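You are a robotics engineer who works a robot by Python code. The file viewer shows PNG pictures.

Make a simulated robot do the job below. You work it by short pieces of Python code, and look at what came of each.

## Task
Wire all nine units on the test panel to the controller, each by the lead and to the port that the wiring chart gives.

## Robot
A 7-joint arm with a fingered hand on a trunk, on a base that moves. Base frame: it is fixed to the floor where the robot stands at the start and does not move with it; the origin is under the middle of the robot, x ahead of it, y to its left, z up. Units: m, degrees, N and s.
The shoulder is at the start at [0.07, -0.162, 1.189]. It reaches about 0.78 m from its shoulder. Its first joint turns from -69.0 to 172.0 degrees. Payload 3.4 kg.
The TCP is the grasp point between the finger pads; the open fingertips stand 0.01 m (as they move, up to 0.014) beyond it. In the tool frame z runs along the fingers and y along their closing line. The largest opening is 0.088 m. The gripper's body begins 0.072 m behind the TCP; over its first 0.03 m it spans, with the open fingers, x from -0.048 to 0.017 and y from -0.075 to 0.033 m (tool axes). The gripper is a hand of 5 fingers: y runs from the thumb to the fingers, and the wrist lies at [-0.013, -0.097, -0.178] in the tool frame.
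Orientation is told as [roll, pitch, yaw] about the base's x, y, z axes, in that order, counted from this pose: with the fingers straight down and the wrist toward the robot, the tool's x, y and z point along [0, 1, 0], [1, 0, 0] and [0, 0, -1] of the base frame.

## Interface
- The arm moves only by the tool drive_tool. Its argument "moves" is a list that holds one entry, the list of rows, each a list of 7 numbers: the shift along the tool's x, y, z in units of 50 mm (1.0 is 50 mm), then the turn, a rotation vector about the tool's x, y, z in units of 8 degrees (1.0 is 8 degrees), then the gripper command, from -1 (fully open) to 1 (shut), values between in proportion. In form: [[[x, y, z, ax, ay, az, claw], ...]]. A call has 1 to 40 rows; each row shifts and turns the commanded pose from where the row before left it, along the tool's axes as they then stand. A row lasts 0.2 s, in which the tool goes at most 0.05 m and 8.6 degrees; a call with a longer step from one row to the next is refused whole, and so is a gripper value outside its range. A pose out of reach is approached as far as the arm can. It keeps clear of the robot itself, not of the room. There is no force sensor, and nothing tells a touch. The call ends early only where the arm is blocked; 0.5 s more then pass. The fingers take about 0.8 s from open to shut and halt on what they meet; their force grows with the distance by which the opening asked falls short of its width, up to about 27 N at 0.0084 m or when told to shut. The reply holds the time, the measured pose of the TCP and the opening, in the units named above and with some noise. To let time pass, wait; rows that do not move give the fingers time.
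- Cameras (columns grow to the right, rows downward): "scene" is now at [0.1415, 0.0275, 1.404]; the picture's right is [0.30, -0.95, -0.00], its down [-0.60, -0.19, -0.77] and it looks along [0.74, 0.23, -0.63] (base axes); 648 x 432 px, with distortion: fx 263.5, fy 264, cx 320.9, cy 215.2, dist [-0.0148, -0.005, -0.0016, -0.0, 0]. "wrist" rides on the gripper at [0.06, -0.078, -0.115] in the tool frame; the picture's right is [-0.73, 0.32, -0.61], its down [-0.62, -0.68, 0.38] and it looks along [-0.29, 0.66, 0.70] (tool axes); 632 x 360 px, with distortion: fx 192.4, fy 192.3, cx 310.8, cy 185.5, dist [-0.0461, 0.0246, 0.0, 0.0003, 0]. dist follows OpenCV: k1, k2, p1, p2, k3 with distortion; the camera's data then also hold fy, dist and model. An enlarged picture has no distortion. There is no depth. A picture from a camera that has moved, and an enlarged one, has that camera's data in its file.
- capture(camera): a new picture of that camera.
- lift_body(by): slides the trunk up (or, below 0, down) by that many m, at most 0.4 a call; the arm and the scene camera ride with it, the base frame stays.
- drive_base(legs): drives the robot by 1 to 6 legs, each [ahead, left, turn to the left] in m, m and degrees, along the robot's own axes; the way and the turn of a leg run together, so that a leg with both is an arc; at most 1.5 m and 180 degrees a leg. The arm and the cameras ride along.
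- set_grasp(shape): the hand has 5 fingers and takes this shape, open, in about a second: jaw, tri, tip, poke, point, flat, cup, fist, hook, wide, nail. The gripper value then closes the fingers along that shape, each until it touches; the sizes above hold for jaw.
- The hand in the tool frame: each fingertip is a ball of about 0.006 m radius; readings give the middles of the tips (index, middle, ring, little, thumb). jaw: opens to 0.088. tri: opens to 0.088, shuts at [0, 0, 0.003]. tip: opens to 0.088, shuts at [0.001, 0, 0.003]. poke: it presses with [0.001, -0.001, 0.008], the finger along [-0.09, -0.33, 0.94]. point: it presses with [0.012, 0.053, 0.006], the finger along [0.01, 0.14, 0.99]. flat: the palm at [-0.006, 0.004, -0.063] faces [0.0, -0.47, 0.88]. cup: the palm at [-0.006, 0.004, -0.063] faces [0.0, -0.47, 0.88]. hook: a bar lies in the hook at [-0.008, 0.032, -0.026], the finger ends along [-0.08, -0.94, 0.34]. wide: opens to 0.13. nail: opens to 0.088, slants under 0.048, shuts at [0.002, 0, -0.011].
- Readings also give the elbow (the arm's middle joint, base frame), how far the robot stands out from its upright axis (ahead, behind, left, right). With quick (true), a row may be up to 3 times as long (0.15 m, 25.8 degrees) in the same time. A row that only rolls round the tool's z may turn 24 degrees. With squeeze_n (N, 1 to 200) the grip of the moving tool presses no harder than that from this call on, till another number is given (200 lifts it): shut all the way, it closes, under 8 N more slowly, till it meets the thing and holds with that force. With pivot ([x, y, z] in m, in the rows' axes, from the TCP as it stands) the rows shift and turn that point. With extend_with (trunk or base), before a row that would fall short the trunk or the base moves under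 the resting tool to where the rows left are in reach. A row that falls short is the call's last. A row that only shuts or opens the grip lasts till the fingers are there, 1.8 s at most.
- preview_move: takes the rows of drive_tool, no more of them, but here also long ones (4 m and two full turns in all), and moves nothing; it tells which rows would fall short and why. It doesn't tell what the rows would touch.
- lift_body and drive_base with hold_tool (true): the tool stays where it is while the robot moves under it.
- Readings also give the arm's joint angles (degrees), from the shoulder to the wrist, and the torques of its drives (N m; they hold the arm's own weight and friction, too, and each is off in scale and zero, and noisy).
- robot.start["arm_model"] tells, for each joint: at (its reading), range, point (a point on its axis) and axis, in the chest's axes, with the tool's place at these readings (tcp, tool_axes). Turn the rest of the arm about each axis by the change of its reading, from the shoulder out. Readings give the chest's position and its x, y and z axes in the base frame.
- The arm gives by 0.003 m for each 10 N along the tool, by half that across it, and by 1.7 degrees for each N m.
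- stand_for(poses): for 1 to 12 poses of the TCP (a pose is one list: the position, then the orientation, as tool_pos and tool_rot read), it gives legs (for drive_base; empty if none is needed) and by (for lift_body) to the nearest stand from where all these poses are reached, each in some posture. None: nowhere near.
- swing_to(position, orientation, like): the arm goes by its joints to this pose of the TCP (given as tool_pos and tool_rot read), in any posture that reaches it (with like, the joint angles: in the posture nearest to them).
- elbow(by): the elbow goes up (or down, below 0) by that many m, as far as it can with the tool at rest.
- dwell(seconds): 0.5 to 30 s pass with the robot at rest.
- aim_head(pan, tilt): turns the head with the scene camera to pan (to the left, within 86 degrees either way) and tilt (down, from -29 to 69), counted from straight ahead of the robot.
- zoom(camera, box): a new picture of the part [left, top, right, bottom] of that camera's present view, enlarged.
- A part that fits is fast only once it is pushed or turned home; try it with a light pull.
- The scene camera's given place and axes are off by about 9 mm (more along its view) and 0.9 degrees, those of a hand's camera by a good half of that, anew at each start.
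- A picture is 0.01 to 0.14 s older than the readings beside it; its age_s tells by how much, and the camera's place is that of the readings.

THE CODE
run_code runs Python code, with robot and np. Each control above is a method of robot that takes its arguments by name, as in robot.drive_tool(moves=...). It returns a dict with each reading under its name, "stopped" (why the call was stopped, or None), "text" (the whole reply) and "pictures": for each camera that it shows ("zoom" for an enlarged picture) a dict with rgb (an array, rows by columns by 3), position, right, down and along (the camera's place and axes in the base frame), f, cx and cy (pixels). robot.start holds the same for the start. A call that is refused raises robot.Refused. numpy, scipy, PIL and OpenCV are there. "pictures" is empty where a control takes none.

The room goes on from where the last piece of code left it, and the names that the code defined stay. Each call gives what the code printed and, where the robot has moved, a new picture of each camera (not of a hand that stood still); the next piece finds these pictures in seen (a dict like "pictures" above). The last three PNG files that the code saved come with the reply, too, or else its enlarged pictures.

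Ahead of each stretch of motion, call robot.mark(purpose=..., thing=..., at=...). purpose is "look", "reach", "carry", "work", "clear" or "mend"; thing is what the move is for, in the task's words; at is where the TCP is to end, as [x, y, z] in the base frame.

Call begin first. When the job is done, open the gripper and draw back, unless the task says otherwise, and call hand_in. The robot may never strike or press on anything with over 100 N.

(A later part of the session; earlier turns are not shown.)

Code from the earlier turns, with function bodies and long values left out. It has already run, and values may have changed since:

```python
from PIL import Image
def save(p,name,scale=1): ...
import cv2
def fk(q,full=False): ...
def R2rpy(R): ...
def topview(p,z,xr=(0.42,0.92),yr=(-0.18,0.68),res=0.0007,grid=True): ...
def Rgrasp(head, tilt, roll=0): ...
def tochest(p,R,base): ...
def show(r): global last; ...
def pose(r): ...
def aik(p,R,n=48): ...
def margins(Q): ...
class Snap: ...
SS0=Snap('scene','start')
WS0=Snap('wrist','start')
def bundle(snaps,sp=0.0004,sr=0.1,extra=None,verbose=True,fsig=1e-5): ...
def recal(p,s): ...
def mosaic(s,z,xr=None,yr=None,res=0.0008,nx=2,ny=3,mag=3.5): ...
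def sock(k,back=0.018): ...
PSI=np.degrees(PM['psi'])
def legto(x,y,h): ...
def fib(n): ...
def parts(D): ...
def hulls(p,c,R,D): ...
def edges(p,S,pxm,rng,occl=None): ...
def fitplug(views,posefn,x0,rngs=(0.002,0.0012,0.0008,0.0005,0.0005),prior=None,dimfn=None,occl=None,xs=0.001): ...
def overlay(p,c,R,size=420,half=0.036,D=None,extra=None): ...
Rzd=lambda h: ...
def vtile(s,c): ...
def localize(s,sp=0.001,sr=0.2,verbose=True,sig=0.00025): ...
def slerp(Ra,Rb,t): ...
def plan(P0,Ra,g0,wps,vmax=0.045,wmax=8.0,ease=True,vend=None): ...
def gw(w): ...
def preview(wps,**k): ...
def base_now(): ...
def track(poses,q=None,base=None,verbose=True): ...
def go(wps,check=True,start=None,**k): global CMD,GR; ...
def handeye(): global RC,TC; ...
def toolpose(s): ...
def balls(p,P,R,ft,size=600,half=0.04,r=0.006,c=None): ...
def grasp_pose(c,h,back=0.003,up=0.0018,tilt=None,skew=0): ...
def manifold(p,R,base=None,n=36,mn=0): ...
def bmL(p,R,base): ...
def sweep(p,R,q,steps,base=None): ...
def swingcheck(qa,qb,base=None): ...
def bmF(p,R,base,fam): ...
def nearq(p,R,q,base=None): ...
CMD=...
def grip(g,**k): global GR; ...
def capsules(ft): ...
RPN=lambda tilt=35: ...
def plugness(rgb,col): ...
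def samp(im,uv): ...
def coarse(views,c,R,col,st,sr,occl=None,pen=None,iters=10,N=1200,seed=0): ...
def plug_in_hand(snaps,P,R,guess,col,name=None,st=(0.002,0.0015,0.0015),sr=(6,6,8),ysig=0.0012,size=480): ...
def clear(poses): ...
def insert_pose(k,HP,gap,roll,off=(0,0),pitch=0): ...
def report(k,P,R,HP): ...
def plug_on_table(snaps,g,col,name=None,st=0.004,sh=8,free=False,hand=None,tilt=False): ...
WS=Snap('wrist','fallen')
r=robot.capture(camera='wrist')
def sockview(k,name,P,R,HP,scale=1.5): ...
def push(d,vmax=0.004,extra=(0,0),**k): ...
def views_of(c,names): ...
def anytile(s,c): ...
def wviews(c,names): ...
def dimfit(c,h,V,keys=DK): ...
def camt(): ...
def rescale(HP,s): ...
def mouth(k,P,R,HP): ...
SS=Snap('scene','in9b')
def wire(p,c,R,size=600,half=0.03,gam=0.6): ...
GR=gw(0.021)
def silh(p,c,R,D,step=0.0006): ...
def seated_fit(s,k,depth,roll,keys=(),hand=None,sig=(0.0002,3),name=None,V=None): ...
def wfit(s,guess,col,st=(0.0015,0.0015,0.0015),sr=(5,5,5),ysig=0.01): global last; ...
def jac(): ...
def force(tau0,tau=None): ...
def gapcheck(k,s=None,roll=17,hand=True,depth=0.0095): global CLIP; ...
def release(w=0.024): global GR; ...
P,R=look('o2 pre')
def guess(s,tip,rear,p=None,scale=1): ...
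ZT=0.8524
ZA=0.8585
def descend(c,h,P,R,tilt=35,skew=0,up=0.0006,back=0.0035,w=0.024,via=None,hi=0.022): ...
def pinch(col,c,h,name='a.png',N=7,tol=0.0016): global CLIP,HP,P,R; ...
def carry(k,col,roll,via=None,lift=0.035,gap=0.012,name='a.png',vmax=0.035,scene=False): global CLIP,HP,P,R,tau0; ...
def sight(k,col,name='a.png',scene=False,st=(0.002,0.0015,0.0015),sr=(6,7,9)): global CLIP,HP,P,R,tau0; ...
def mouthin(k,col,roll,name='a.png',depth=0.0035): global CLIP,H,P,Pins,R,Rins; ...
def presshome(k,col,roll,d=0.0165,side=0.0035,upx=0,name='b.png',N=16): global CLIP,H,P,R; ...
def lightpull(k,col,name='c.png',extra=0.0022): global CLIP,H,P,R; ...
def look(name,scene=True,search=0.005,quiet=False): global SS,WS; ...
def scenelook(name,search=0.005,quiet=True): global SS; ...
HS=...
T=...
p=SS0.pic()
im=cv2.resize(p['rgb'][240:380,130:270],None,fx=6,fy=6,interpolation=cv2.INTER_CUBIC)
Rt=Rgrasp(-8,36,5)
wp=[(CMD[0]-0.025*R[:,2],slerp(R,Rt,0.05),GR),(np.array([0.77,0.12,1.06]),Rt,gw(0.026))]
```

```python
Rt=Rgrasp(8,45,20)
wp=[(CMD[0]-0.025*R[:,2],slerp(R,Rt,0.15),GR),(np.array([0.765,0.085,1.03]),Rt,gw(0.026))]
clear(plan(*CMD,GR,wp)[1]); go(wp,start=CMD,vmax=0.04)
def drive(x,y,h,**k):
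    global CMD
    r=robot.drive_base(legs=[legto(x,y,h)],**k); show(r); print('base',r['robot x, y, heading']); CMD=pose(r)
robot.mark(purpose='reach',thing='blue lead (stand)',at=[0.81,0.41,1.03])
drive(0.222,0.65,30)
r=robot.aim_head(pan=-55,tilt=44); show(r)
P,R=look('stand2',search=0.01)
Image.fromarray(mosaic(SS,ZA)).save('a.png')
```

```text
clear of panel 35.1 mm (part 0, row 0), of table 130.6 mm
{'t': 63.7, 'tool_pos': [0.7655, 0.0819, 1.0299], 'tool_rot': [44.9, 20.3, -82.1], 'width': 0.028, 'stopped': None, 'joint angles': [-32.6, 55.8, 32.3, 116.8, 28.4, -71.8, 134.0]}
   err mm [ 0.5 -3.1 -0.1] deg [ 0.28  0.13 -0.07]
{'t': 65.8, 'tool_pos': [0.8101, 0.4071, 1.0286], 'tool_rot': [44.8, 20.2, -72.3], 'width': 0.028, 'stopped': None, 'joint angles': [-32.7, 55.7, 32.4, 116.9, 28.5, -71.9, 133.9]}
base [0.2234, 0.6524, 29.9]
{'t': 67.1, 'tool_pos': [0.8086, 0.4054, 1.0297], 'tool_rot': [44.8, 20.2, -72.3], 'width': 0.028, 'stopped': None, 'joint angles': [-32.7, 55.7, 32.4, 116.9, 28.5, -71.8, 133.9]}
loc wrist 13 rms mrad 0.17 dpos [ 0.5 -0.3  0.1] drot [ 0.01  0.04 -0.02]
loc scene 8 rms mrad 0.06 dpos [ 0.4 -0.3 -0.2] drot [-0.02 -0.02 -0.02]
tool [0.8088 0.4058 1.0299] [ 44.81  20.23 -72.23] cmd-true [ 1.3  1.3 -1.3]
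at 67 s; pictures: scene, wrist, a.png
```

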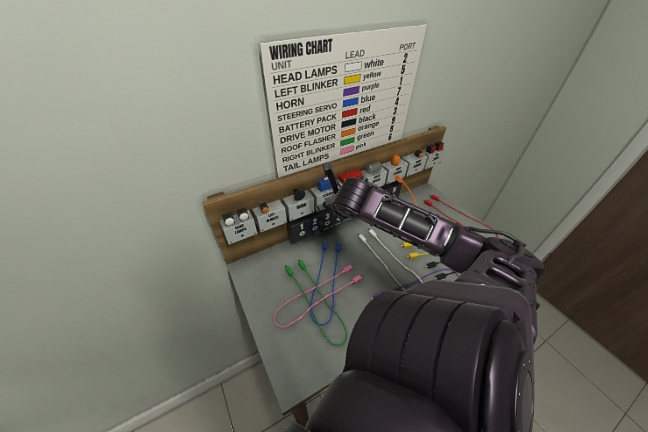

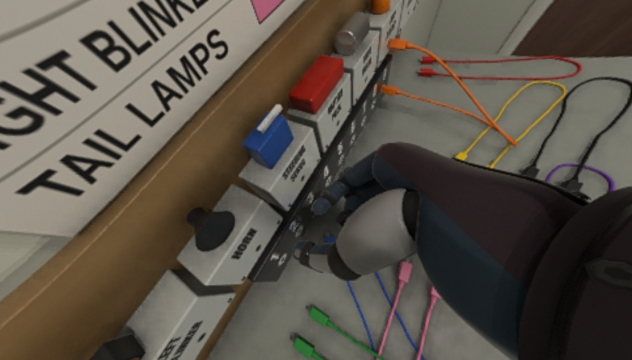

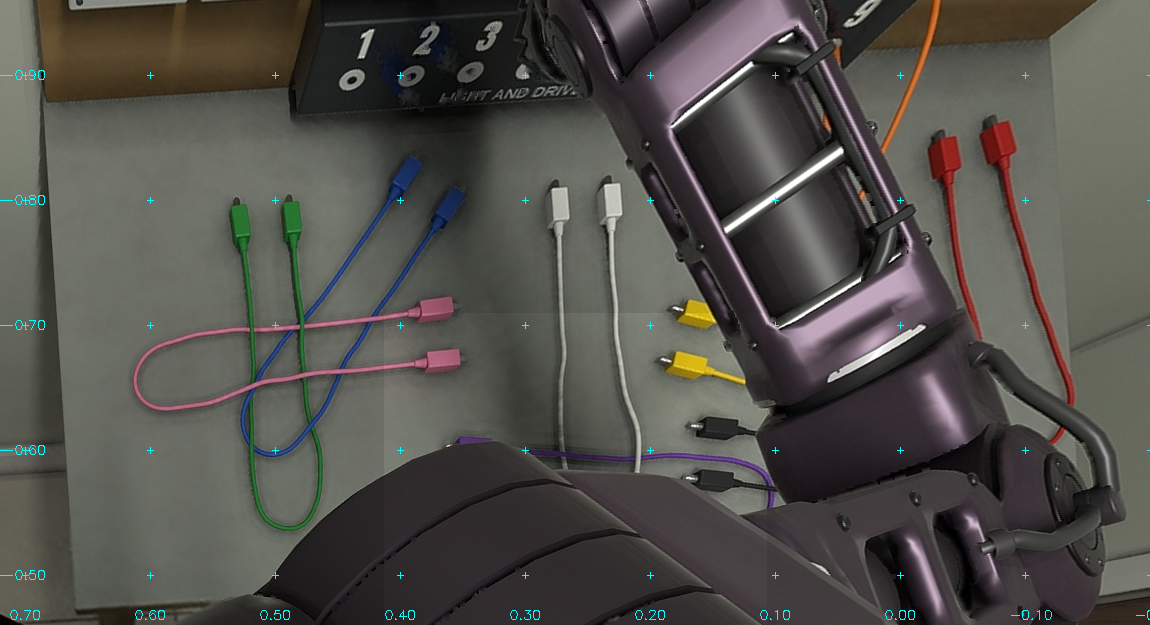

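```python
c,h=plug_on_table([SS],(0.82,0.396,-33),'blue','a.png',st=0.003)
cN,hN=plug_on_table([SS],(0.796,0.362,-33),'blue','b.png',st=0.003)
Pg,Rg=grasp_pose(c,h,up=0.0006,back=0.0035,tilt=37,skew=14); d=Rzd(h)[:,0]
wp=[(Pg+[-0.02,0,0.07],slerp(R,Rg,0.65),GR),(Pg-0.006*d+[-0.004,0,0.024],Rg,gw(0.028)),(Pg,Rg,gw(0.028))]
rows,poses=plan(P,R,GR,wp,vmax=0.035); clear(poses); print(robot.preview_move(moves=[rows])['text'][:500]); _=track(poses)
```

```text
plug [0.8183 0.3962 0.8585] [  0.    0.  -33.4] [(126, 143)]
plug [0.7941 0.3616 0.8585] [  0.    0.  -34.3] [(132, 142)]
clear of panel 12.8 mm (part 5, row 7), of table 0.5 mm
would fall short: row 4, 5, 6, 7 (row 4: joint 6, 7 at its end (1 is at the shoulder); short by 0.02 m and 6.0 degrees; another posture of the arm reaches the last pose; with extend_with the robot looks for a place from which the rows are in reach)
fingertips at the last pose, as now bent (base frame): [[0.81, 0.38, 0.859], [0.787, 0.413, 0.889], [0.773, 0.42, 0.886], [0.763, 0.424, 0.884], [0.822, 0.417, 0.859]]
[0.804 0.404 1.015] 8 [-33.  57.  28. 117.  24. -73. 140.]
[0.798 0.401 0.988] 5 [-33.  65.  17. 116.  20. -76. 157.]
[0.795 0.399 0.963] -1 [-23.  66.   2. 112.  17. -82. 164.]
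[0.794 0.399 0.938] -8 [-11.  64. -13. 107.  14. -89. 168.]
[0.795 0.4   0.915] -14 [ -0.  60. -22. 100.  12. -95. 170.]
[0.802 0.402 0.894] -18 [  9.  54. -29.  90.   9. -99. 170.]
[0.809 0.401 0.873] -16 [ 12.  50. -31.  83.   7. -97. 170.]
[0.813 0.399 0.862] -13 [ 13.  49. -33.  79.   7. -94. 170.]
at 67 s; pictures: scene, wrist, a.png, b.png
```

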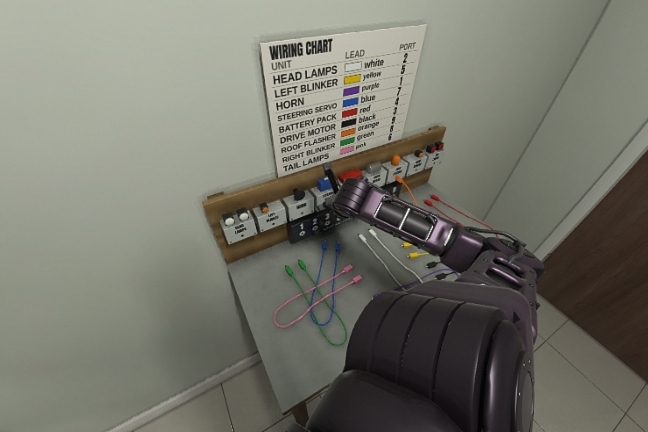

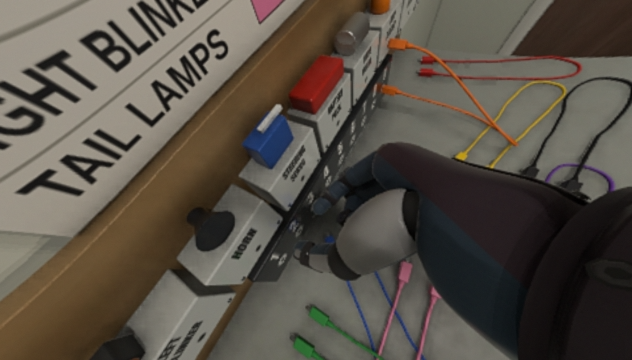

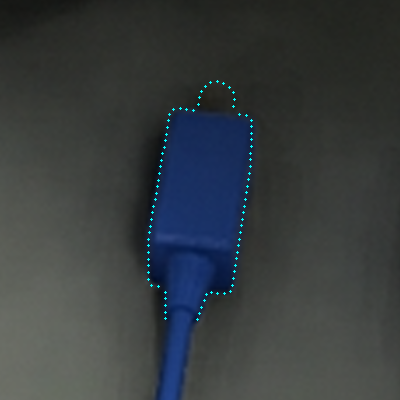

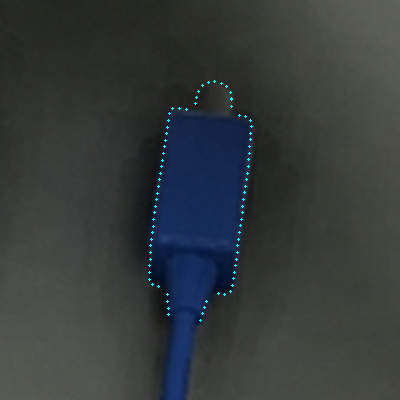

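```python
def manL(p,R,base=None,mn=-3):
    base=base or base_now(); Q,EL=aik(*tochest(p,R,base),n=36); m=margins(Q)
    for i in np.argsort(Q[:,2]):
        if m[i]>mn and Q[i,5]<0 and Q[i,4]+Q[i,6]>-20 and Q[i,1]<90: print('  ',round(m[i]),np.round(Q[i]),'elbow',np.round(Rzd(base[2])@EL[i]+[base[0],base[1],base[3]],2))
print(last['elbow']); print('now'); manL(P,R); print('via'); manL(*wp[0][:2]); print('grasp'); manL(Pg,Rg); print('p7'); manL(sock('p7',0.01),Rgrasp(PSI,36,15))
```

```text
[0.4384, 0.2815, 1.1528]
now
   9 [-32.  55.  33. 117.  28. -72. 132.] elbow [0.44 0.28 1.14]
   13 [-40.  61.  33. 117.  30. -68. 141.] elbow [0.45 0.27 1.18]
   5 [-25.  48.  33. 117.  26. -76. 124.] elbow [0.43 0.31 1.11]
   1 [-19.  42.  35. 117.  24. -80. 116.] elbow [0.43 0.33 1.08]
   16 [-50.  68.  36. 117.  30. -63. 149.] elbow [0.46 0.26 1.22]
   -3 [-13.  35.  38. 117.  21. -84. 107.] elbow [0.44 0.36 1.06]
   1 [-65.  74.  45. 117.  30. -59. 158.] elbow [0.47 0.26 1.25]
   -3 [ 55.  -3.  88. 117. -21. -84.  19.] elbow [0.59 0.66 1.12]
   1 [ 63.  -3.  95. 117. -24. -80.  10.] elbow [0.61 0.67 1.16]
via
   0 [  4.   8.  36. 105. -28. -81. 104.] elbow [0.43 0.51 1.  ]
   4 [  9.   2.  42. 105. -32. -77.  96.] elbow [0.44 0.55 1.  ]
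   9 [ 14.  -3.  49. 105. -35. -72.  89.] elbow [0.45 0.58 1.  ]
   14 [ 20.  -7.  56. 105. -38. -67.  81.] elbow [0.46 0.62 1.01]
   12 [ 26. -11.  64. 105. -40. -62.  74.] elbow [0.48 0.65 1.03]
   9 [ 33. -14.  72. 105. -41. -56.  67.] elbow [0.49 0.67 1.05]
   8 [ 40. -15.  81. 105. -42. -51.  59.] elbow [0.51 0.69 1.07]
   7 [ 48. -16.  90. 105. -41. -45.  50.] elbow [0.53 0.71 1.1 ]
   8 [ 56. -15.  99. 105. -40. -39.  40.] elbow [0.56 0.71 1.12]
   9 [ 63. -14. 107. 105. -36. -34.  29.] elbow [0.58 0.72 1.15]
   12 [ 70. -11. 116. 105. -29. -29.  15.] elbow [0.6  0.71 1.18]
grasp
   -2 [  9.  15.  21.  79. -39. -83. 132.] elbow [0.47 0.5  1.01]
   3 [ 12.  10.  28.  79. -45. -78. 126.] elbow [0.47 0.53 1.01]
   8 [ 15.   5.  36.  79. -51. -73. 122.] elbow [0.47 0.56 1.01]
   14 [ 18.   0.  44.  79. -57. -67. 118.] elbow [0.48 0.58 1.01]
   20 [ 23.  -3.  52.  79. -63. -61. 114.] elbow [0.49 0.61 1.02]
   16 [ 28.  -7.  61.  79. -69. -55. 111.] elbow [0.5  0.63 1.03]
   14 [ 33.  -9.  70.  79. -74. -49. 108.] elbow [0.51 0.65 1.05]
   12 [ 39. -11.  79.  79. -80. -42. 106.] elbow [0.52 0.67 1.06]
   12 [ 45. -11.  88.  79. -86. -35. 104.] elbow [0.54 0.68 1.08]
   12 [ 51. -11.  97.  79. -94. -29. 104.] elbow [0.55 0.69 1.1 ]
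   13 [  56.  -10.  106.   79. -103.  -22.  107.] elbow [0.57 0.69 1.12]
   15 [  62.   -8.  115.   79. -117.  -15.  114.] elbow [0.59 0.69 1.14]
   18 [  67.   -5.  124.   79. -144.  -10.  134.] elbow [0.61 0.69 1.16]
p7
   10 [  68.   77. -137.   50.   69.  -10.  154.] elbow [0.58 0.32 1.25]
   26 [  52.   79. -112.   50.   68.  -14.  146.] elbow [0.57 0.31 1.24]
   33 [ 31.  80. -82.  50.  65. -19. 139.] elbow [0.56 0.31 1.23]
   38 [ 12.  78. -54.  50.  61. -23. 134.] elbow [0.54 0.3  1.22]
   44 [  0.  75. -34.  50.  58. -27. 128.] elbow [0.53 0.3  1.21]
   48 [ -6.  72. -19.  50.  53. -30. 123.] elbow [0.53 0.3  1.19]
   47 [ -8.  68.  -7.  50.  49. -34. 117.] elbow [0.52 0.3  1.18]
   44 [ -9.  64.   3.  50.  44. -37. 112.] elbow [0.51 0.31 1.16]
   41 [ -8.  60.  11.  50.  40. -40. 107.] elbow [0.51 0.31 1.15]
   38 [ -6.  57.  18.  50.  35. -43. 101.] elbow [0.51 0.32 1.13]
   35 [ -3.  53.  26.  50.  30. -46.  96.] elbow [0.51 0.33 1.12]
   33 [ -0.  50.  32.  50.  25. -48.  90.] elbow [0.51 0.34 1.11]
   32 [  3.  46.  39.  50.  20. -49.  84.] elbow [0.51 0.36 1.1 ]
   30 [  7.  43.  46.  50.  14. -51.  79.] elbow [0.52 0.37 1.09]
   29 [ 11.  41.  52.  50.   9. -52.  73.] elbow [0.53 0.38 1.09]
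   29 [ 15.  39.  59.  50.   4. -52.  67.] elbow [0.54 0.4  1.09]
   29 [ 20.  37.  65.  50.  -2. -52.  62.] elbow [0.55 0.41 1.09]
   29 [ 24.  35.  72.  50.  -7. -52.  56.] elbow [0.56 0.42 1.09]
   30 [ 29.  34.  78.  50. -12. -51.  50.] elbow [0.57 0.43 1.09]
   31 [ 33.  34.  85.  50. -18. -50.  44.] elbow [0.58 0.44 1.1 ]
   32 [ 38.  34.  92.  50. -23. -49.  39.] elbow [0.59 0.45 1.11]
   34 [ 43.  34.  98.  50. -28. -47.  33.] elbow [0.6  0.45 1.12]
   37 [ 47.  35. 105.  50. -33. -44.  28.] elbow [0.61 0.45 1.13]
   36 [ 52.  36. 111.  50. -38. -42.  22.] elbow [0.62 0.46 1.15]
at 67 s; pictures: none, as the robot has not moved
```

```python
def swingcheck(qa,qb,base=None,verbose=False):
    b=base or base_now(); Rb=Rzd(b[2]); o=np.array([b[0],b[1],b[3]]); poses=[]
    for t in np.linspace(0,1,13):
        p,R_=fk(qa+t*(qb-qa)); poses.append((Rb@p+o,Rb@R_))
        if verbose: print('  ',np.round(poses[-1][0],3),np.round(R2rpy(poses[-1][1])))
    return clear(poses)
def likeq(p,R,q2,base=None):
    Q,EL=aik(*tochest(p,R,base or base_now()),n=360); Q=Q[(Q[:,5]<0)&(Q[:,4]+Q[:,6]>-20)&(np.abs(Q[:,2])<75)&(Q[:,1]<90)]; return Q[np.abs(Q[:,1]-q2).argmin()]
Pp=Pg-0.012*d+[-0.006,0,0.032]
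qt=likeq(Pp,Rg,0); print(np.round(qt)); swingcheck(np.array(last['joint angles']),qt,verbose=True)
```

```text
[ 14.   0.  39.  90. -53. -76. 114.]
   [0.809 0.406 1.031] [ 45.  20. -72.]
   [0.819 0.381 1.033] [ 48.  17. -76.]
   [0.825 0.358 1.031] [ 51.  15. -80.]
   [0.828 0.338 1.025] [ 52.  13. -84.]
   [0.827 0.322 1.015] [ 53.  12. -89.]
   [0.824 0.311 1.002] [ 53.  10. -93.]
   [0.82  0.306 0.986] [ 52.   9. -97.]
   [0.815 0.307 0.969] [  51.    8. -101.]
   [0.81  0.315 0.951] [  49.    7. -104.]
   [0.806 0.329 0.933] [  46.    5. -107.]
   [0.802 0.35  0.917] [  43.    4. -109.]
   [0.799 0.375 0.904] [  40.    2. -109.]
   [0.798 0.406 0.894] [  37.    0. -109.]
clear of panel 28.3 mm (part 5, row 12), of table 32.7 mm
at 67 s; pictures: none, as the robot has not moved
```

```python
for fr,vm,wm in ((0.0,0.035,7),(0.2,0.03,5),(0.0,0.02,3)):
    wp=[(Pg+[-0.025,0,0.055],slerp(R,Rg,fr),GR),(Pp,Rg,gw(0.028)),(Pg,Rg,gw(0.028))]
    rows,poses=plan(P,R,GR,wp,vmax=vm,wmax=wm); print(len(rows),robot.preview_move(moves=[rows])['text'][:200])
```

```text
12 every row is in reach
fingertips at the last pose, as now bent (base frame): [[0.81, 0.38, 0.859], [0.787, 0.413, 0.889], [0.773, 0.42, 0.886], [0.763, 0.424, 0.884], [0.822, 0.417, 0.859]]
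14 every row is in reach
fingertips at the last pose, as now bent (base frame): [[0.81, 0.38, 0.859], [0.787, 0.413, 0.889], [0.774, 0.42, 0.886], [0.764, 0.424, 0.884], [0.822, 0.417, 0.859]]
23 every row is in reach
fingertips at the last pose, as now bent (base frame): [[0.81, 0.38, 0.859], [0.787, 0.413, 0.889], [0.774, 0.42, 0.886], [0.763, 0.424, 0.884], [0.822, 0.417, 0.859]]
at 67 s; pictures: scene, wrist
```

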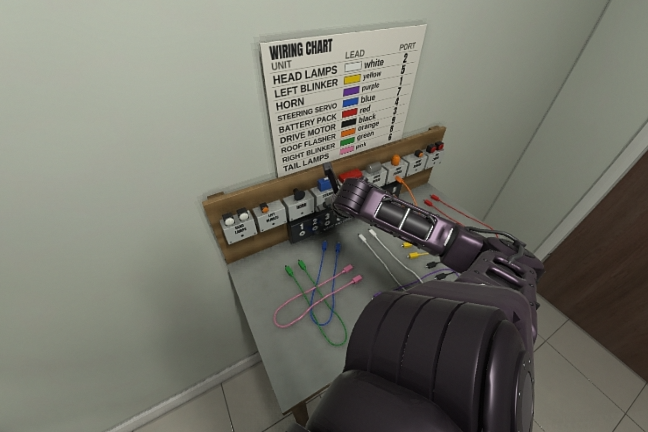

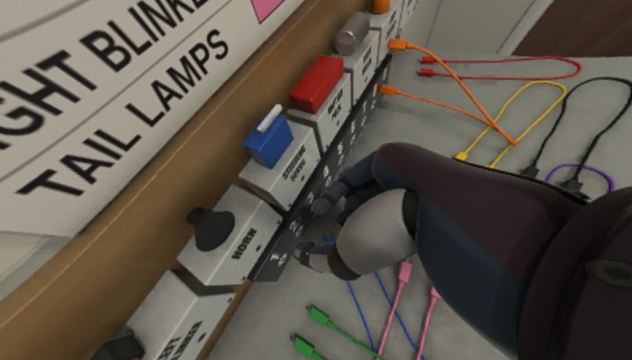

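```python
robot.mark(purpose='reach',thing='blue lead, far plug',at=list(map(float,Pg)))
wp=[(Pg+[-0.025,0,0.06],slerp(R,Rg,0.2),GR),(Pg-0.01*d+[-0.004,0,0.026],Rg,gw(0.028))]
go(wp,start=(P,R),vmax=0.03,wmax=5)
P,R=look('bl above',scene=False)
c,h=plug_on_table([WS],(c[0],c[1],h),'blue','a.png',st=0.002,sh=3,hand=(P,R,last['fingertips']))
print(last['elbow'])
```

```text
{'t': 70.5, 'tool_pos': [0.8012, 0.4041, 0.8879], 'tool_rot': [36.9, 0.0, -109.4], 'width': 0.0289, 'stopped': None, 'joint angles': [10.8, 6.4, 31.0, 87.5, -47.0, -80.8, 120.1]}
   err mm [ 0.1 -0.2  0.1] deg [0.03 0.09 0.04]
loc wrist 9 rms mrad 0.39 dpos [-0.7 -0.9  1.4] drot [ 0.01 -0.02 -0.05]
tool [0.8006 0.4026 0.8868] [  36.84    0.05 -109.37] cmd-true [0.5 1.7 1. ]
plug [0.8177 0.3961 0.8585] [  0.    0.  -33.7] [(104, 171)]
[0.4599, 0.5421, 1.0052]
at 71 s; pictures: scene, wrist, a.png
```

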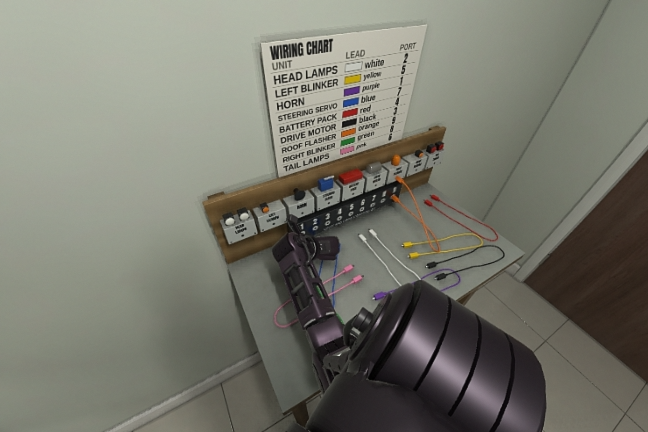

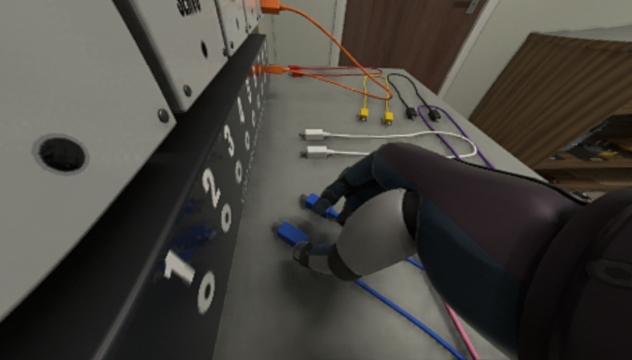

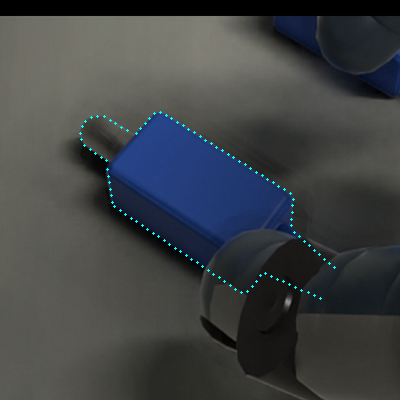

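```python
Pg,Rg=grasp_pose(c,h,up=0.0005,back=0.003,tilt=37,skew=14)
go([(Pg-0.002*d+[0,0,0.012],Rg,gw(0.027)),(Pg,Rg,gw(0.026))],start=(P,R),vmax=0.012)
grip(1.0,squeeze_n=7)
P,R=look('blue shut',scene=False)
HP=plug_in_hand([WS],P,R,(R.T@(c-P),R.T@Rzd(h+7)),'blue','a.png',sr=(6,6,10)); print('plug at',P+R@HP[0])
```

```text
{'t': 72.3, 'tool_pos': [0.8154, 0.4001, 0.8639], 'tool_rot': [37.3, 0.0, -110.1], 'width': 0.0254, 'stopped': None, 'joint angles': [14.2, 5.9, 34.2, 78.3, -50.6, -74.2, 123.6]}
   err mm [2.1 1.6 2.2] deg [-0.1  -0.28 -0.37]
{'t': 73.8, 'tool_pos': [0.8153, 0.4003, 0.8637], 'tool_rot': [37.3, 0.1, -110.1], 'width': 0.0085, 'stopped': None, 'joint angles': [14.2, 5.9, 34.2, 78.3, -50.6, -74.2, 123.6]}
[0.0013, 0.0092, 0.0037] [0.0001, -0.0109, 0.0015]
loc wrist 5 rms mrad 0.22 dpos [-0.4 -0.8 -0.3] drot [ 0.02  0.02 -0.09]
tool [0.8139 0.3987 0.8623] [  37.31    0.04 -109.93] cmd-true [-0.7 -0.2 -0.6]
in hand c [ 1.6 -0.4  5.4] tip [19.4  1.6 19.3] roll,pitch,yaw vs nominal [-1.4  2.9 -5.1] [(83, 175)] | index,thumb in plug [-0.4 -9.7  1. ] [-4.5 10.1  2.4]
plug at [0.8183 0.3975 0.8589]
at 74 s; pictures: scene, wrist, a.png
```

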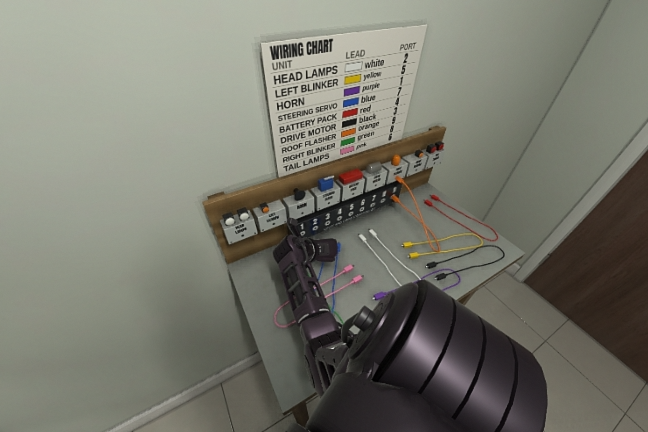

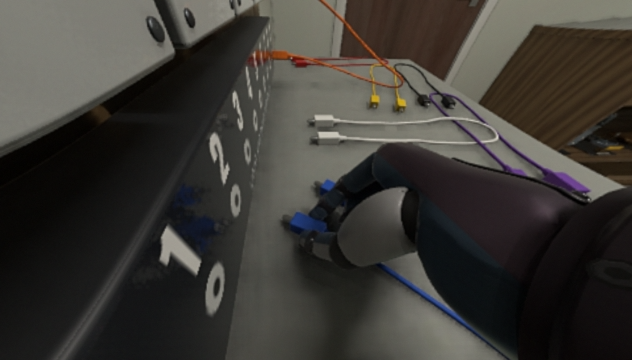

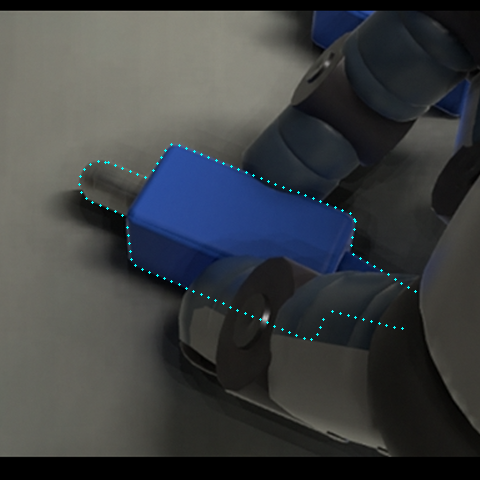

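```python
Pi,Ri=insert_pose('p7',HP,0.012,15)
via=[(P+[-0.008,-0.004,0.028],slerp(R,Ri,0.2),1),(np.array([0.80,0.30,0.905]),slerp(R,Ri,0.5),1)]
carry('p7','blue',15,via=via,vmax=0.024,scene=True)
Image.fromarray(mosaic(SS,ZA)).save('b.png')
```

```text
clear of panel 19.9 mm (part 5, row 0), of table 12.7 mm
{'t': 77.6, 'tool_pos': [0.8365, 0.1875, 0.909], 'tool_rot': [39.2, 14.9, -80.8], 'width': 0.0069, 'stopped': None, 'joint angles': [-1.4, 38.9, 53.9, 60.6, 21.4, -51.4, 70.4]}
   err mm [2.1 2.1 1.1] deg [-0.06  0.11  0.28]
[0.0013, 0.0092, 0.0037] [-0.0006, -0.0108, 0.0032]
loc wrist 5 rms mrad 0.11 dpos [-0.9  0.4  1. ] drot [ 0.01 -0.08  0.01]
loc scene 16 rms mrad 0.06 dpos [ 0.3 -0.3 -0.2] drot [-0.02 -0.02 -0.02]
tool [0.8357 0.1873 0.9078] [ 39.24  14.92 -80.91] cmd-true [-1.3 -1.9  0. ]
in hand c [ 2.2 -0.5  6.8] tip [21.6  1.5 18.4] roll,pitch,yaw vs nominal [ 1.3 -4.1 -5.2] [(79, 179)] | index,thumb in plug [-1.5 -9.9  2.3] [-5.2  9.9  1.5]
tip rel p7 (in,left,up) mm [-9.42  1.49  1.98] axis yaw -1.8, up 6.7 deg
at 78 s; pictures: scene, wrist, a.png, b.png
```

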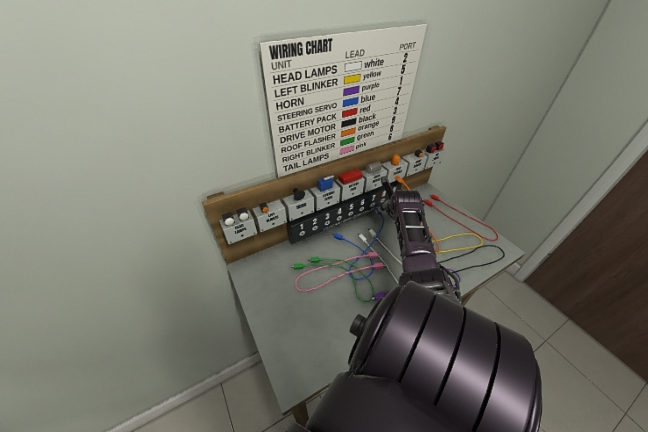

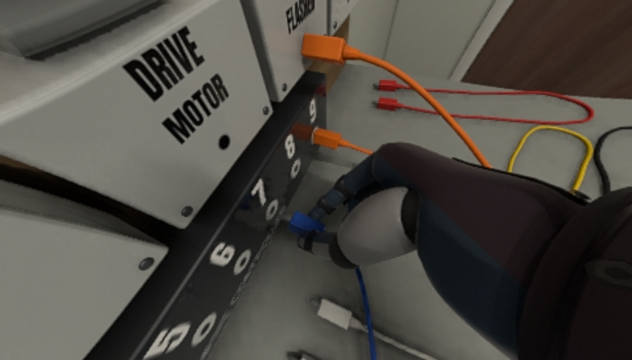

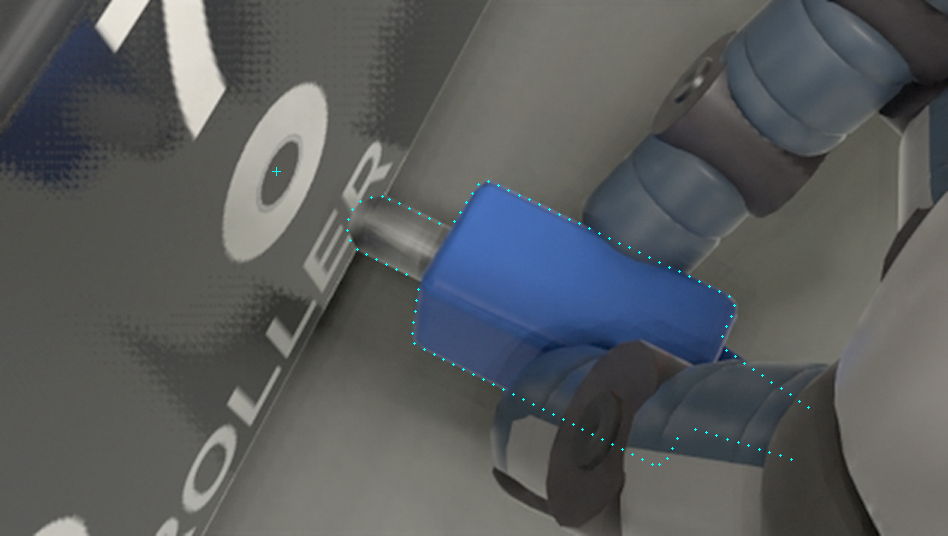

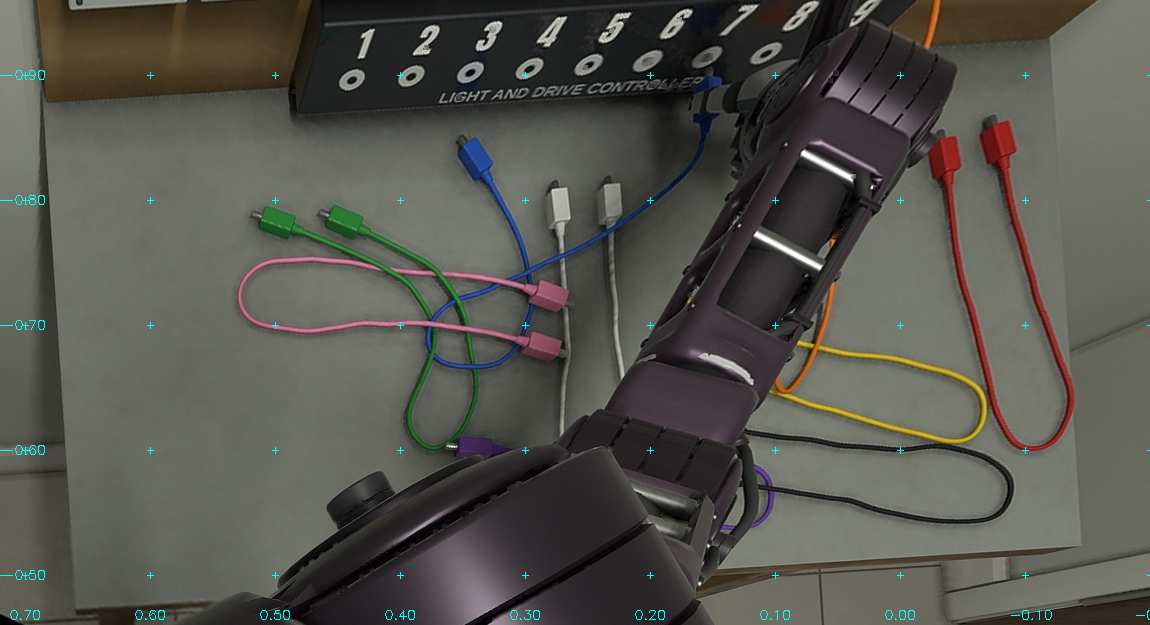

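```python
def insert(k,col,roll,**kw):
    if clear([insert_pose(k,HP,-0.013,roll)])<0.001: print('too close'); return False
    tip=mouthin(k,col,roll)
    if not(tip[0]>0.0008 and np.hypot(*tip[1:])<0.0025): print('CHECK mouth'); return False
    tip,F=presshome(k,col,roll,**kw)
    if tip[0]<0.0091: print('CHECK not home'); return False
    d_,F=lightpull(k,col)
    print('RESULT',k,'depth %.1f'%(d_*1e3)); return d_>0.009
ok=insert('p7','blue',15)
```

```text
clear of panel 12.3 mm (part 5, row 0), of table 45.0 mm
{'t': 79.0, 'tool_pos': [0.8486, 0.1855, 0.908], 'tool_rot': [32.2, 15.1, -80.9], 'width': 0.0089, 'stopped': None, 'joint angles': [4.0, 44.5, 48.3, 52.4, 19.9, -55.2, 68.7]}
   err mm [-0.5 -0.3 -1.2] deg [0.15 0.1  0.06]
[0.0004, 0.01, 0.0032] [0.0009, -0.0111, 0.0032] force [ 1.4 -1.  -0.4]
loc wrist 4 rms mrad 0.12 dpos [-1.4  0.5  0.6] drot [ 0.07 -0.11  0.06]
tool [0.8474 0.1858 0.9087] [ 32.16  15.2  -80.88] cmd-true [1.7 0.  0.5]
in hand c [ 2.  -0.4  6.2] tip [20.7  2.4 18.8] roll,pitch,yaw vs nominal [ 6.3 -1.  -6.9] [(64, 156)] | index,thumb in plug [ -1.8 -10.4   2.7] [-3.9 10.5  0.7]
tip rel p7 (in,left,up) mm [ 1.3  -0.49 -1.58] axis yaw -0.7, up -3.6 deg
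{'t': 80.4, 'tool_pos': [0.8597, 0.186, 0.9088], 'tool_rot': [31.9, 15.0, -81.3], 'width': 0.0063, 'stopped': None, 'joint angles': [8.1, 45.9, 45.7, 47.7, 18.2, -53.6, 69.0]}
   err mm [-5.7 -4.4 -0.4] deg [ 0.01  0.37 -0.26]
[0.0003, 0.01, 0.0039] [-0.0019, -0.0105, 0.0017] force [12.9  2.9 -0. ]
loc wrist 1 rms mrad 0.00 dpos [0.7 0.4 0.1] drot [ 0.01 -0.02  0.02]
tool [0.8581 0.187  0.9088] [ 31.79  14.97 -81.3 ] cmd-true [7.2 3.4 0.4]
in hand c [-0.8  0.6  5.8] tip [18.7  2.2 17.1] roll,pitch,yaw vs nominal [-2.7 -4.8 -4.1] [(57, 147)] | index,thumb in plug [ 0.7 -9.5  1.7] [-3.8 10.7  3.5]
tip rel p7 (in,left,up) mm [ 9.57 -0.31 -1.2 ] axis yaw 0.7, up 0.5 deg
tip rel p7 (in,left,up) mm [9.47 0.02 0.1 ] axis yaw 0.7, up 0.5 deg
{'t': 81.7, 'tool_pos': [0.8561, 0.1876, 0.9088], 'tool_rot': [32.3, 15.0, -80.8], 'width': 0.0063, 'stopped': None, 'joint angles': [5.4, 44.8, 47.5, 51.1, 19.2, -54.5, 68.9]}
   err mm [ 2.9  1.4 -0. ] deg [ 0.07 -0.02  0.13]
pull force [-3.3  0.9  2.2]
tool [0.8547 0.1868 0.9083] [ 32.23  14.92 -80.86] cmd-true [-1.6 -0.6  0.5]
p7 depth,left,up [ 9.41 -0.03 -0.01] roll,pitch,yaw [13.9 -1.6 -0.7] {} [(45, 147)]
RESULT p7 depth 9.4
at 82 s; pictures: scene, wrist, a.png, b.png, c.png
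```

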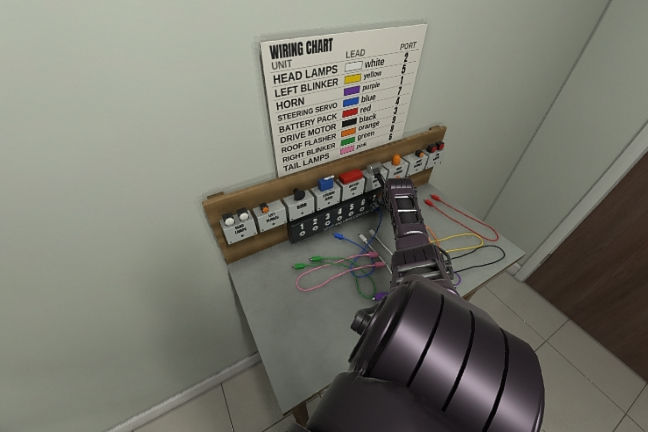

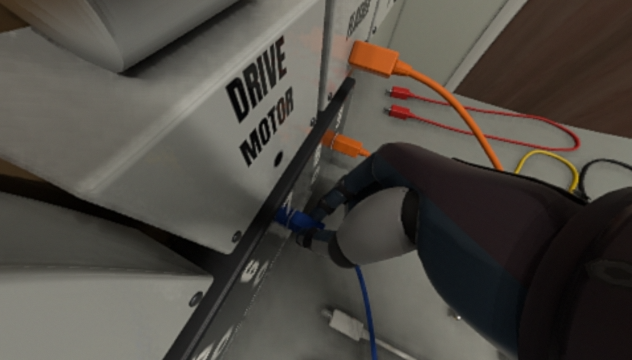

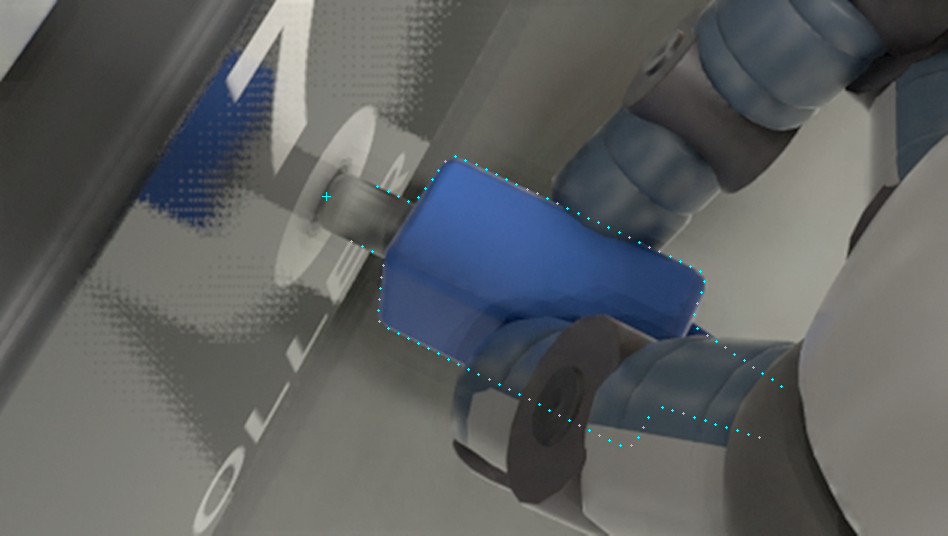

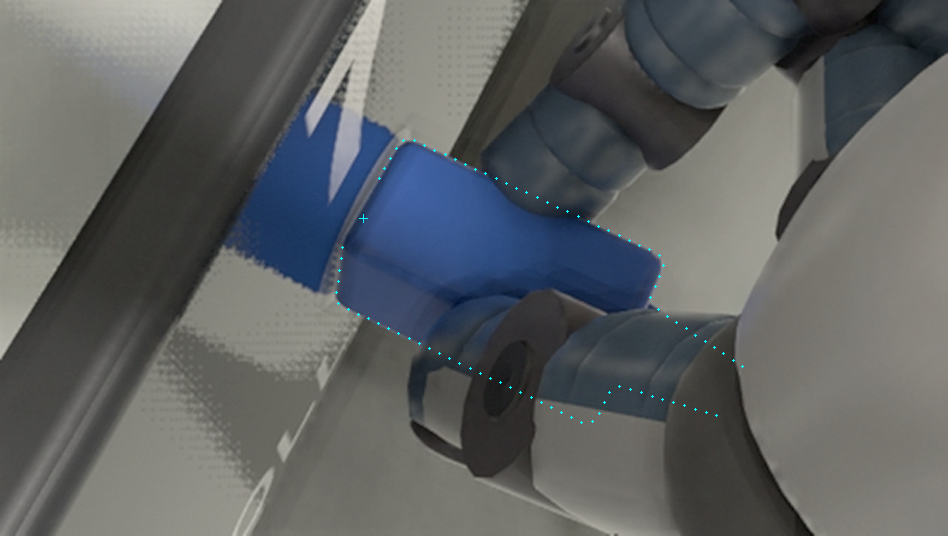

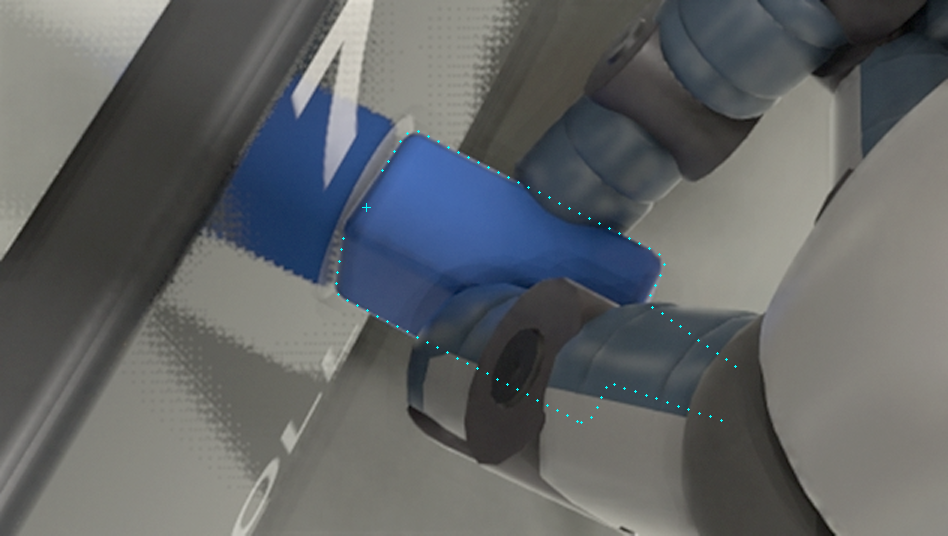

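```python
scenelook('after p7')
Image.fromarray(mosaic(SS,ZA,(0.56,0.90),(0.14,0.58),0.0004,2,2,5)).save('a.png')
save(SS.tile(np.array([[0.86,0.18,0.9],[0.62,0.3,ZT],[0.7,0.53,ZT],[0.86,0.36,ZT]]),2,4),'b.png',1.7)
```

```text
at 82 s; pictures: a.png, b.png
```

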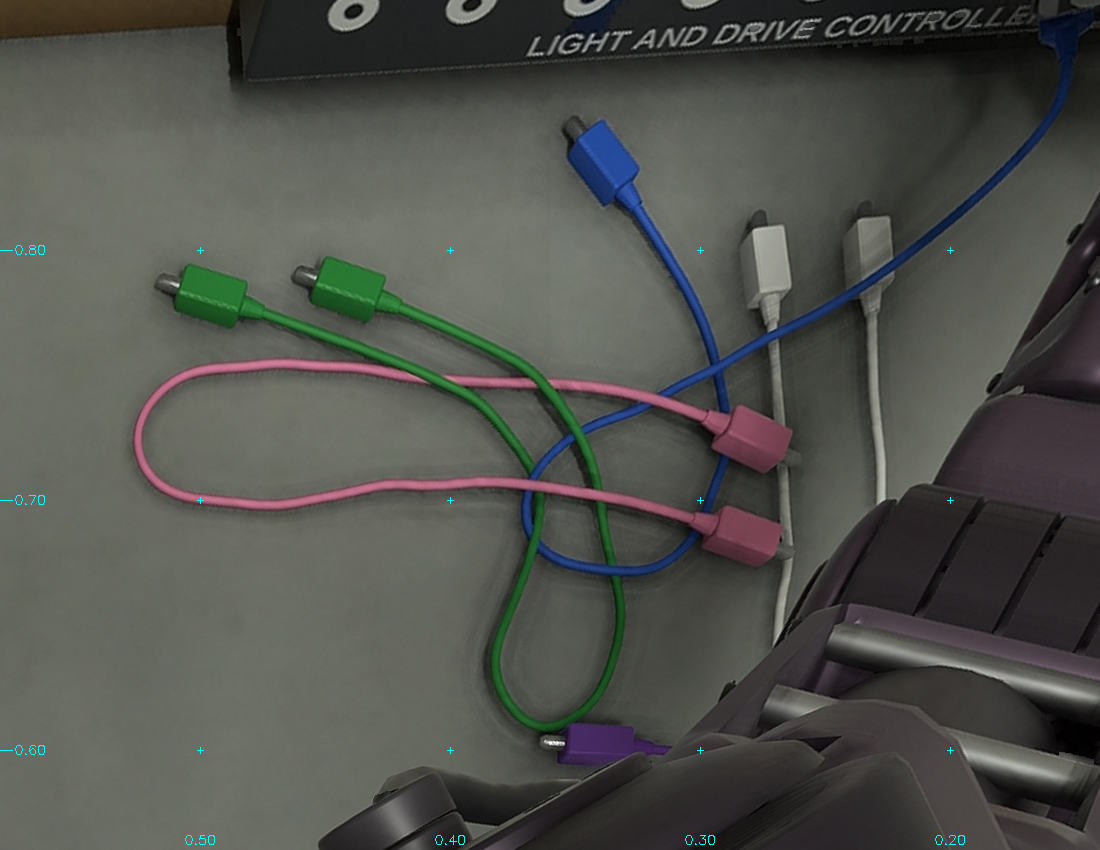

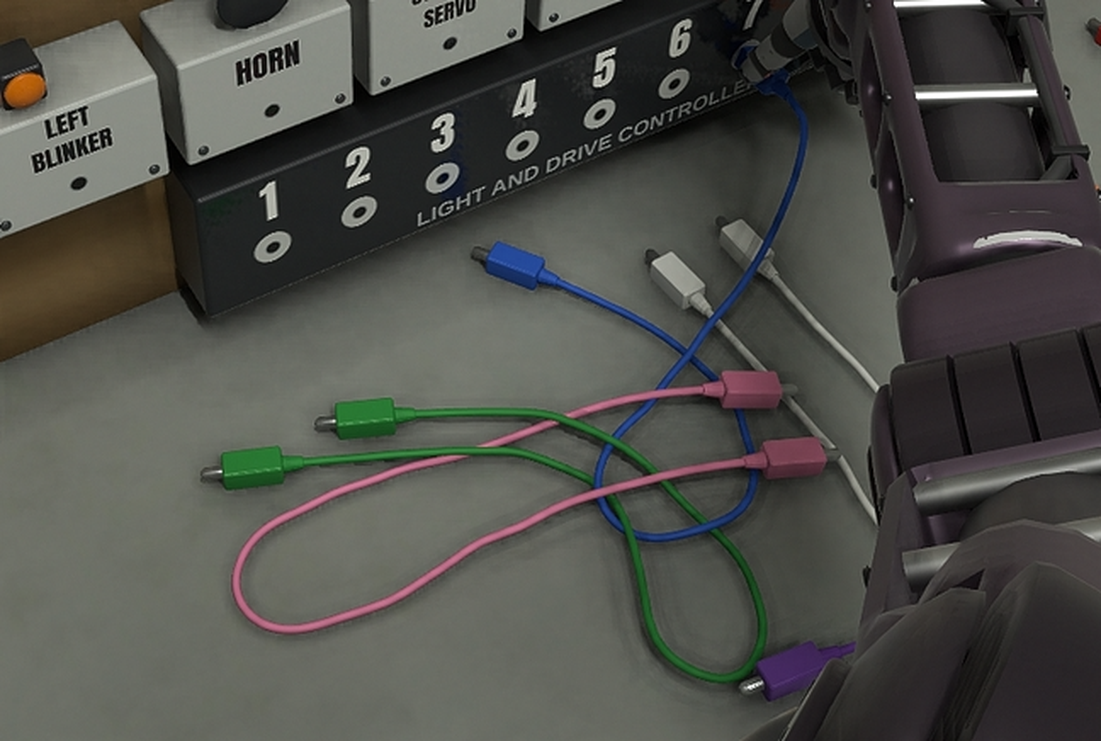

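```python
cF,hF=plug_on_table([SS],(0.723,0.281,-112),'pink','a.png',st=0.003,tilt=True,free=False)
cN,hN=plug_on_table([SS],(0.684,0.287,-103),'pink','b.png',st=0.003,tilt=True,free=False)
def okbase(x,y):
    leg=np.hypot(max(0.515-x,0,x-0.56),max(0.61-y,0,y-0.655)); top=np.hypot(max(0.47+0.062*(0.66-min(y,0.66))-x,0),max(y-0.67,0)); return leg>0.28 and top>0.235
def bmL2(p,R,base):
    Q,EL=aik(*tochest(p,R,base),n=72)
    if not len(Q): return -99,None
    m=margins(Q); m=np.minimum(m,Q[:,3]-12); m[(Q[:,1]<-5)|(Q[:,1]>90)|(Q[:,2]<-75)|(Q[:,5]>0)|(Q[:,4]+Q[:,6]<-20)]=-99; i=np.argmax(m); return m[i],Q[i]
for nm,(c_,h_) in dict(F=(cF,hF),N=(cN,hN)).items():
  for sk in (15,25):
    out=[]
    for tl in (33,40):
      g=grasp_pose(c_,h_,tilt=tl,skew=sk)
      for bx in (0.23,0.27,0.31):
        for by in (0.66,0.72,0.78,0.84,0.90):
          if not okbase(bx,by): continue
          for bh in (0,15,30,45):
            for cz in (1.24,1.30):
                m,q=bmL2(*g,(bx,by,bh,cz))
                if m>-5: out.append((m,tl,bx,by,bh,cz,q))
    out.sort(key=lambda t:-t[0]); print(nm,sk,len(out))
    for o in out[:5]: print('   ',round(o[0]),o[1:6],np.round(o[6]))
```

```text
plug [0.7244 0.2794 0.8585] [  -2.1    8.5 -109.3] [(165, 169)]
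plug [0.6856 0.2834 0.8585] [   2.5    5.9 -105.8] [(158, 165)]
F 15 11
    10 (33, 0.23, 0.66, 45, 1.24) [  66.   45.  134.   51. -144.  -71.  162.]
    7 (40, 0.23, 0.66, 45, 1.24) [  59.   39.  126.   50. -135.  -74.  165.]
    6 (33, 0.23, 0.66, 30, 1.24) [  71.   27.  126.   48. -145.  -75.  166.]
    3 (40, 0.23, 0.72, 45, 1.24) [  48.   52.  135.   31. -139.  -78.  168.]
    2 (33, 0.23, 0.72, 45, 1.24) [  50.   56.  142.   30. -142.  -79.  163.]
F 25 26
    19 (33, 0.23, 0.66, 45, 1.24) [  66.   38.  128.   63. -138.  -61.  150.]
    17 (40, 0.23, 0.72, 45, 1.24) [  54.   43.  127.   50. -133.  -64.  155.]
    17 (40, 0.23, 0.66, 45, 1.24) [  61.   33.  123.   63. -133.  -62.  155.]
    15 (33, 0.23, 0.66, 30, 1.24) [  71.   20.  120.   60. -139.  -66.  155.]
    15 (33, 0.23, 0.72, 45, 1.24) [  58.   48.  132.   49. -138.  -64.  150.]
N 15 43
    19 (33, 0.23, 0.66, 45, 1.24) [  67.   37.  128.   70. -134.  -60.  149.]
    18 (40, 0.23, 0.66, 45, 1.24) [  61.   31.  124.   70. -130.  -62.  154.]
    18 (40, 0.23, 0.72, 45, 1.24) [  55.   41.  127.   59. -131.  -63.  154.]
    17 (33, 0.23, 0.72, 30, 1.24) [  70.   29.  125.   59. -142.  -64.  155.]
    17 (33, 0.23, 0.66, 30, 1.24) [  72.   18.  121.   69. -135.  -64.  154.]
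N 25 74
    29 (40, 0.31, 0.9, 15, 1.24) [  57.   29.  112.   50. -128.  -52.  142.]
    28 (40, 0.31, 0.9, 30, 1.24) [  41.   43.  119.   49. -113.  -53.  135.]
    27 (40, 0.27, 0.84, 30, 1.24) [  52.   35.  117.   56. -121.  -54.  140.]
    27 (33, 0.31, 0.9, 15, 1.24) [  61.   34.  117.   46. -133.  -54.  137.]
    26 (33, 0.23, 0.72, 30, 1.24) [  68.   23.  120.   69. -133.  -55.  142.]
at 82 s; pictures: a.png, b.png
```

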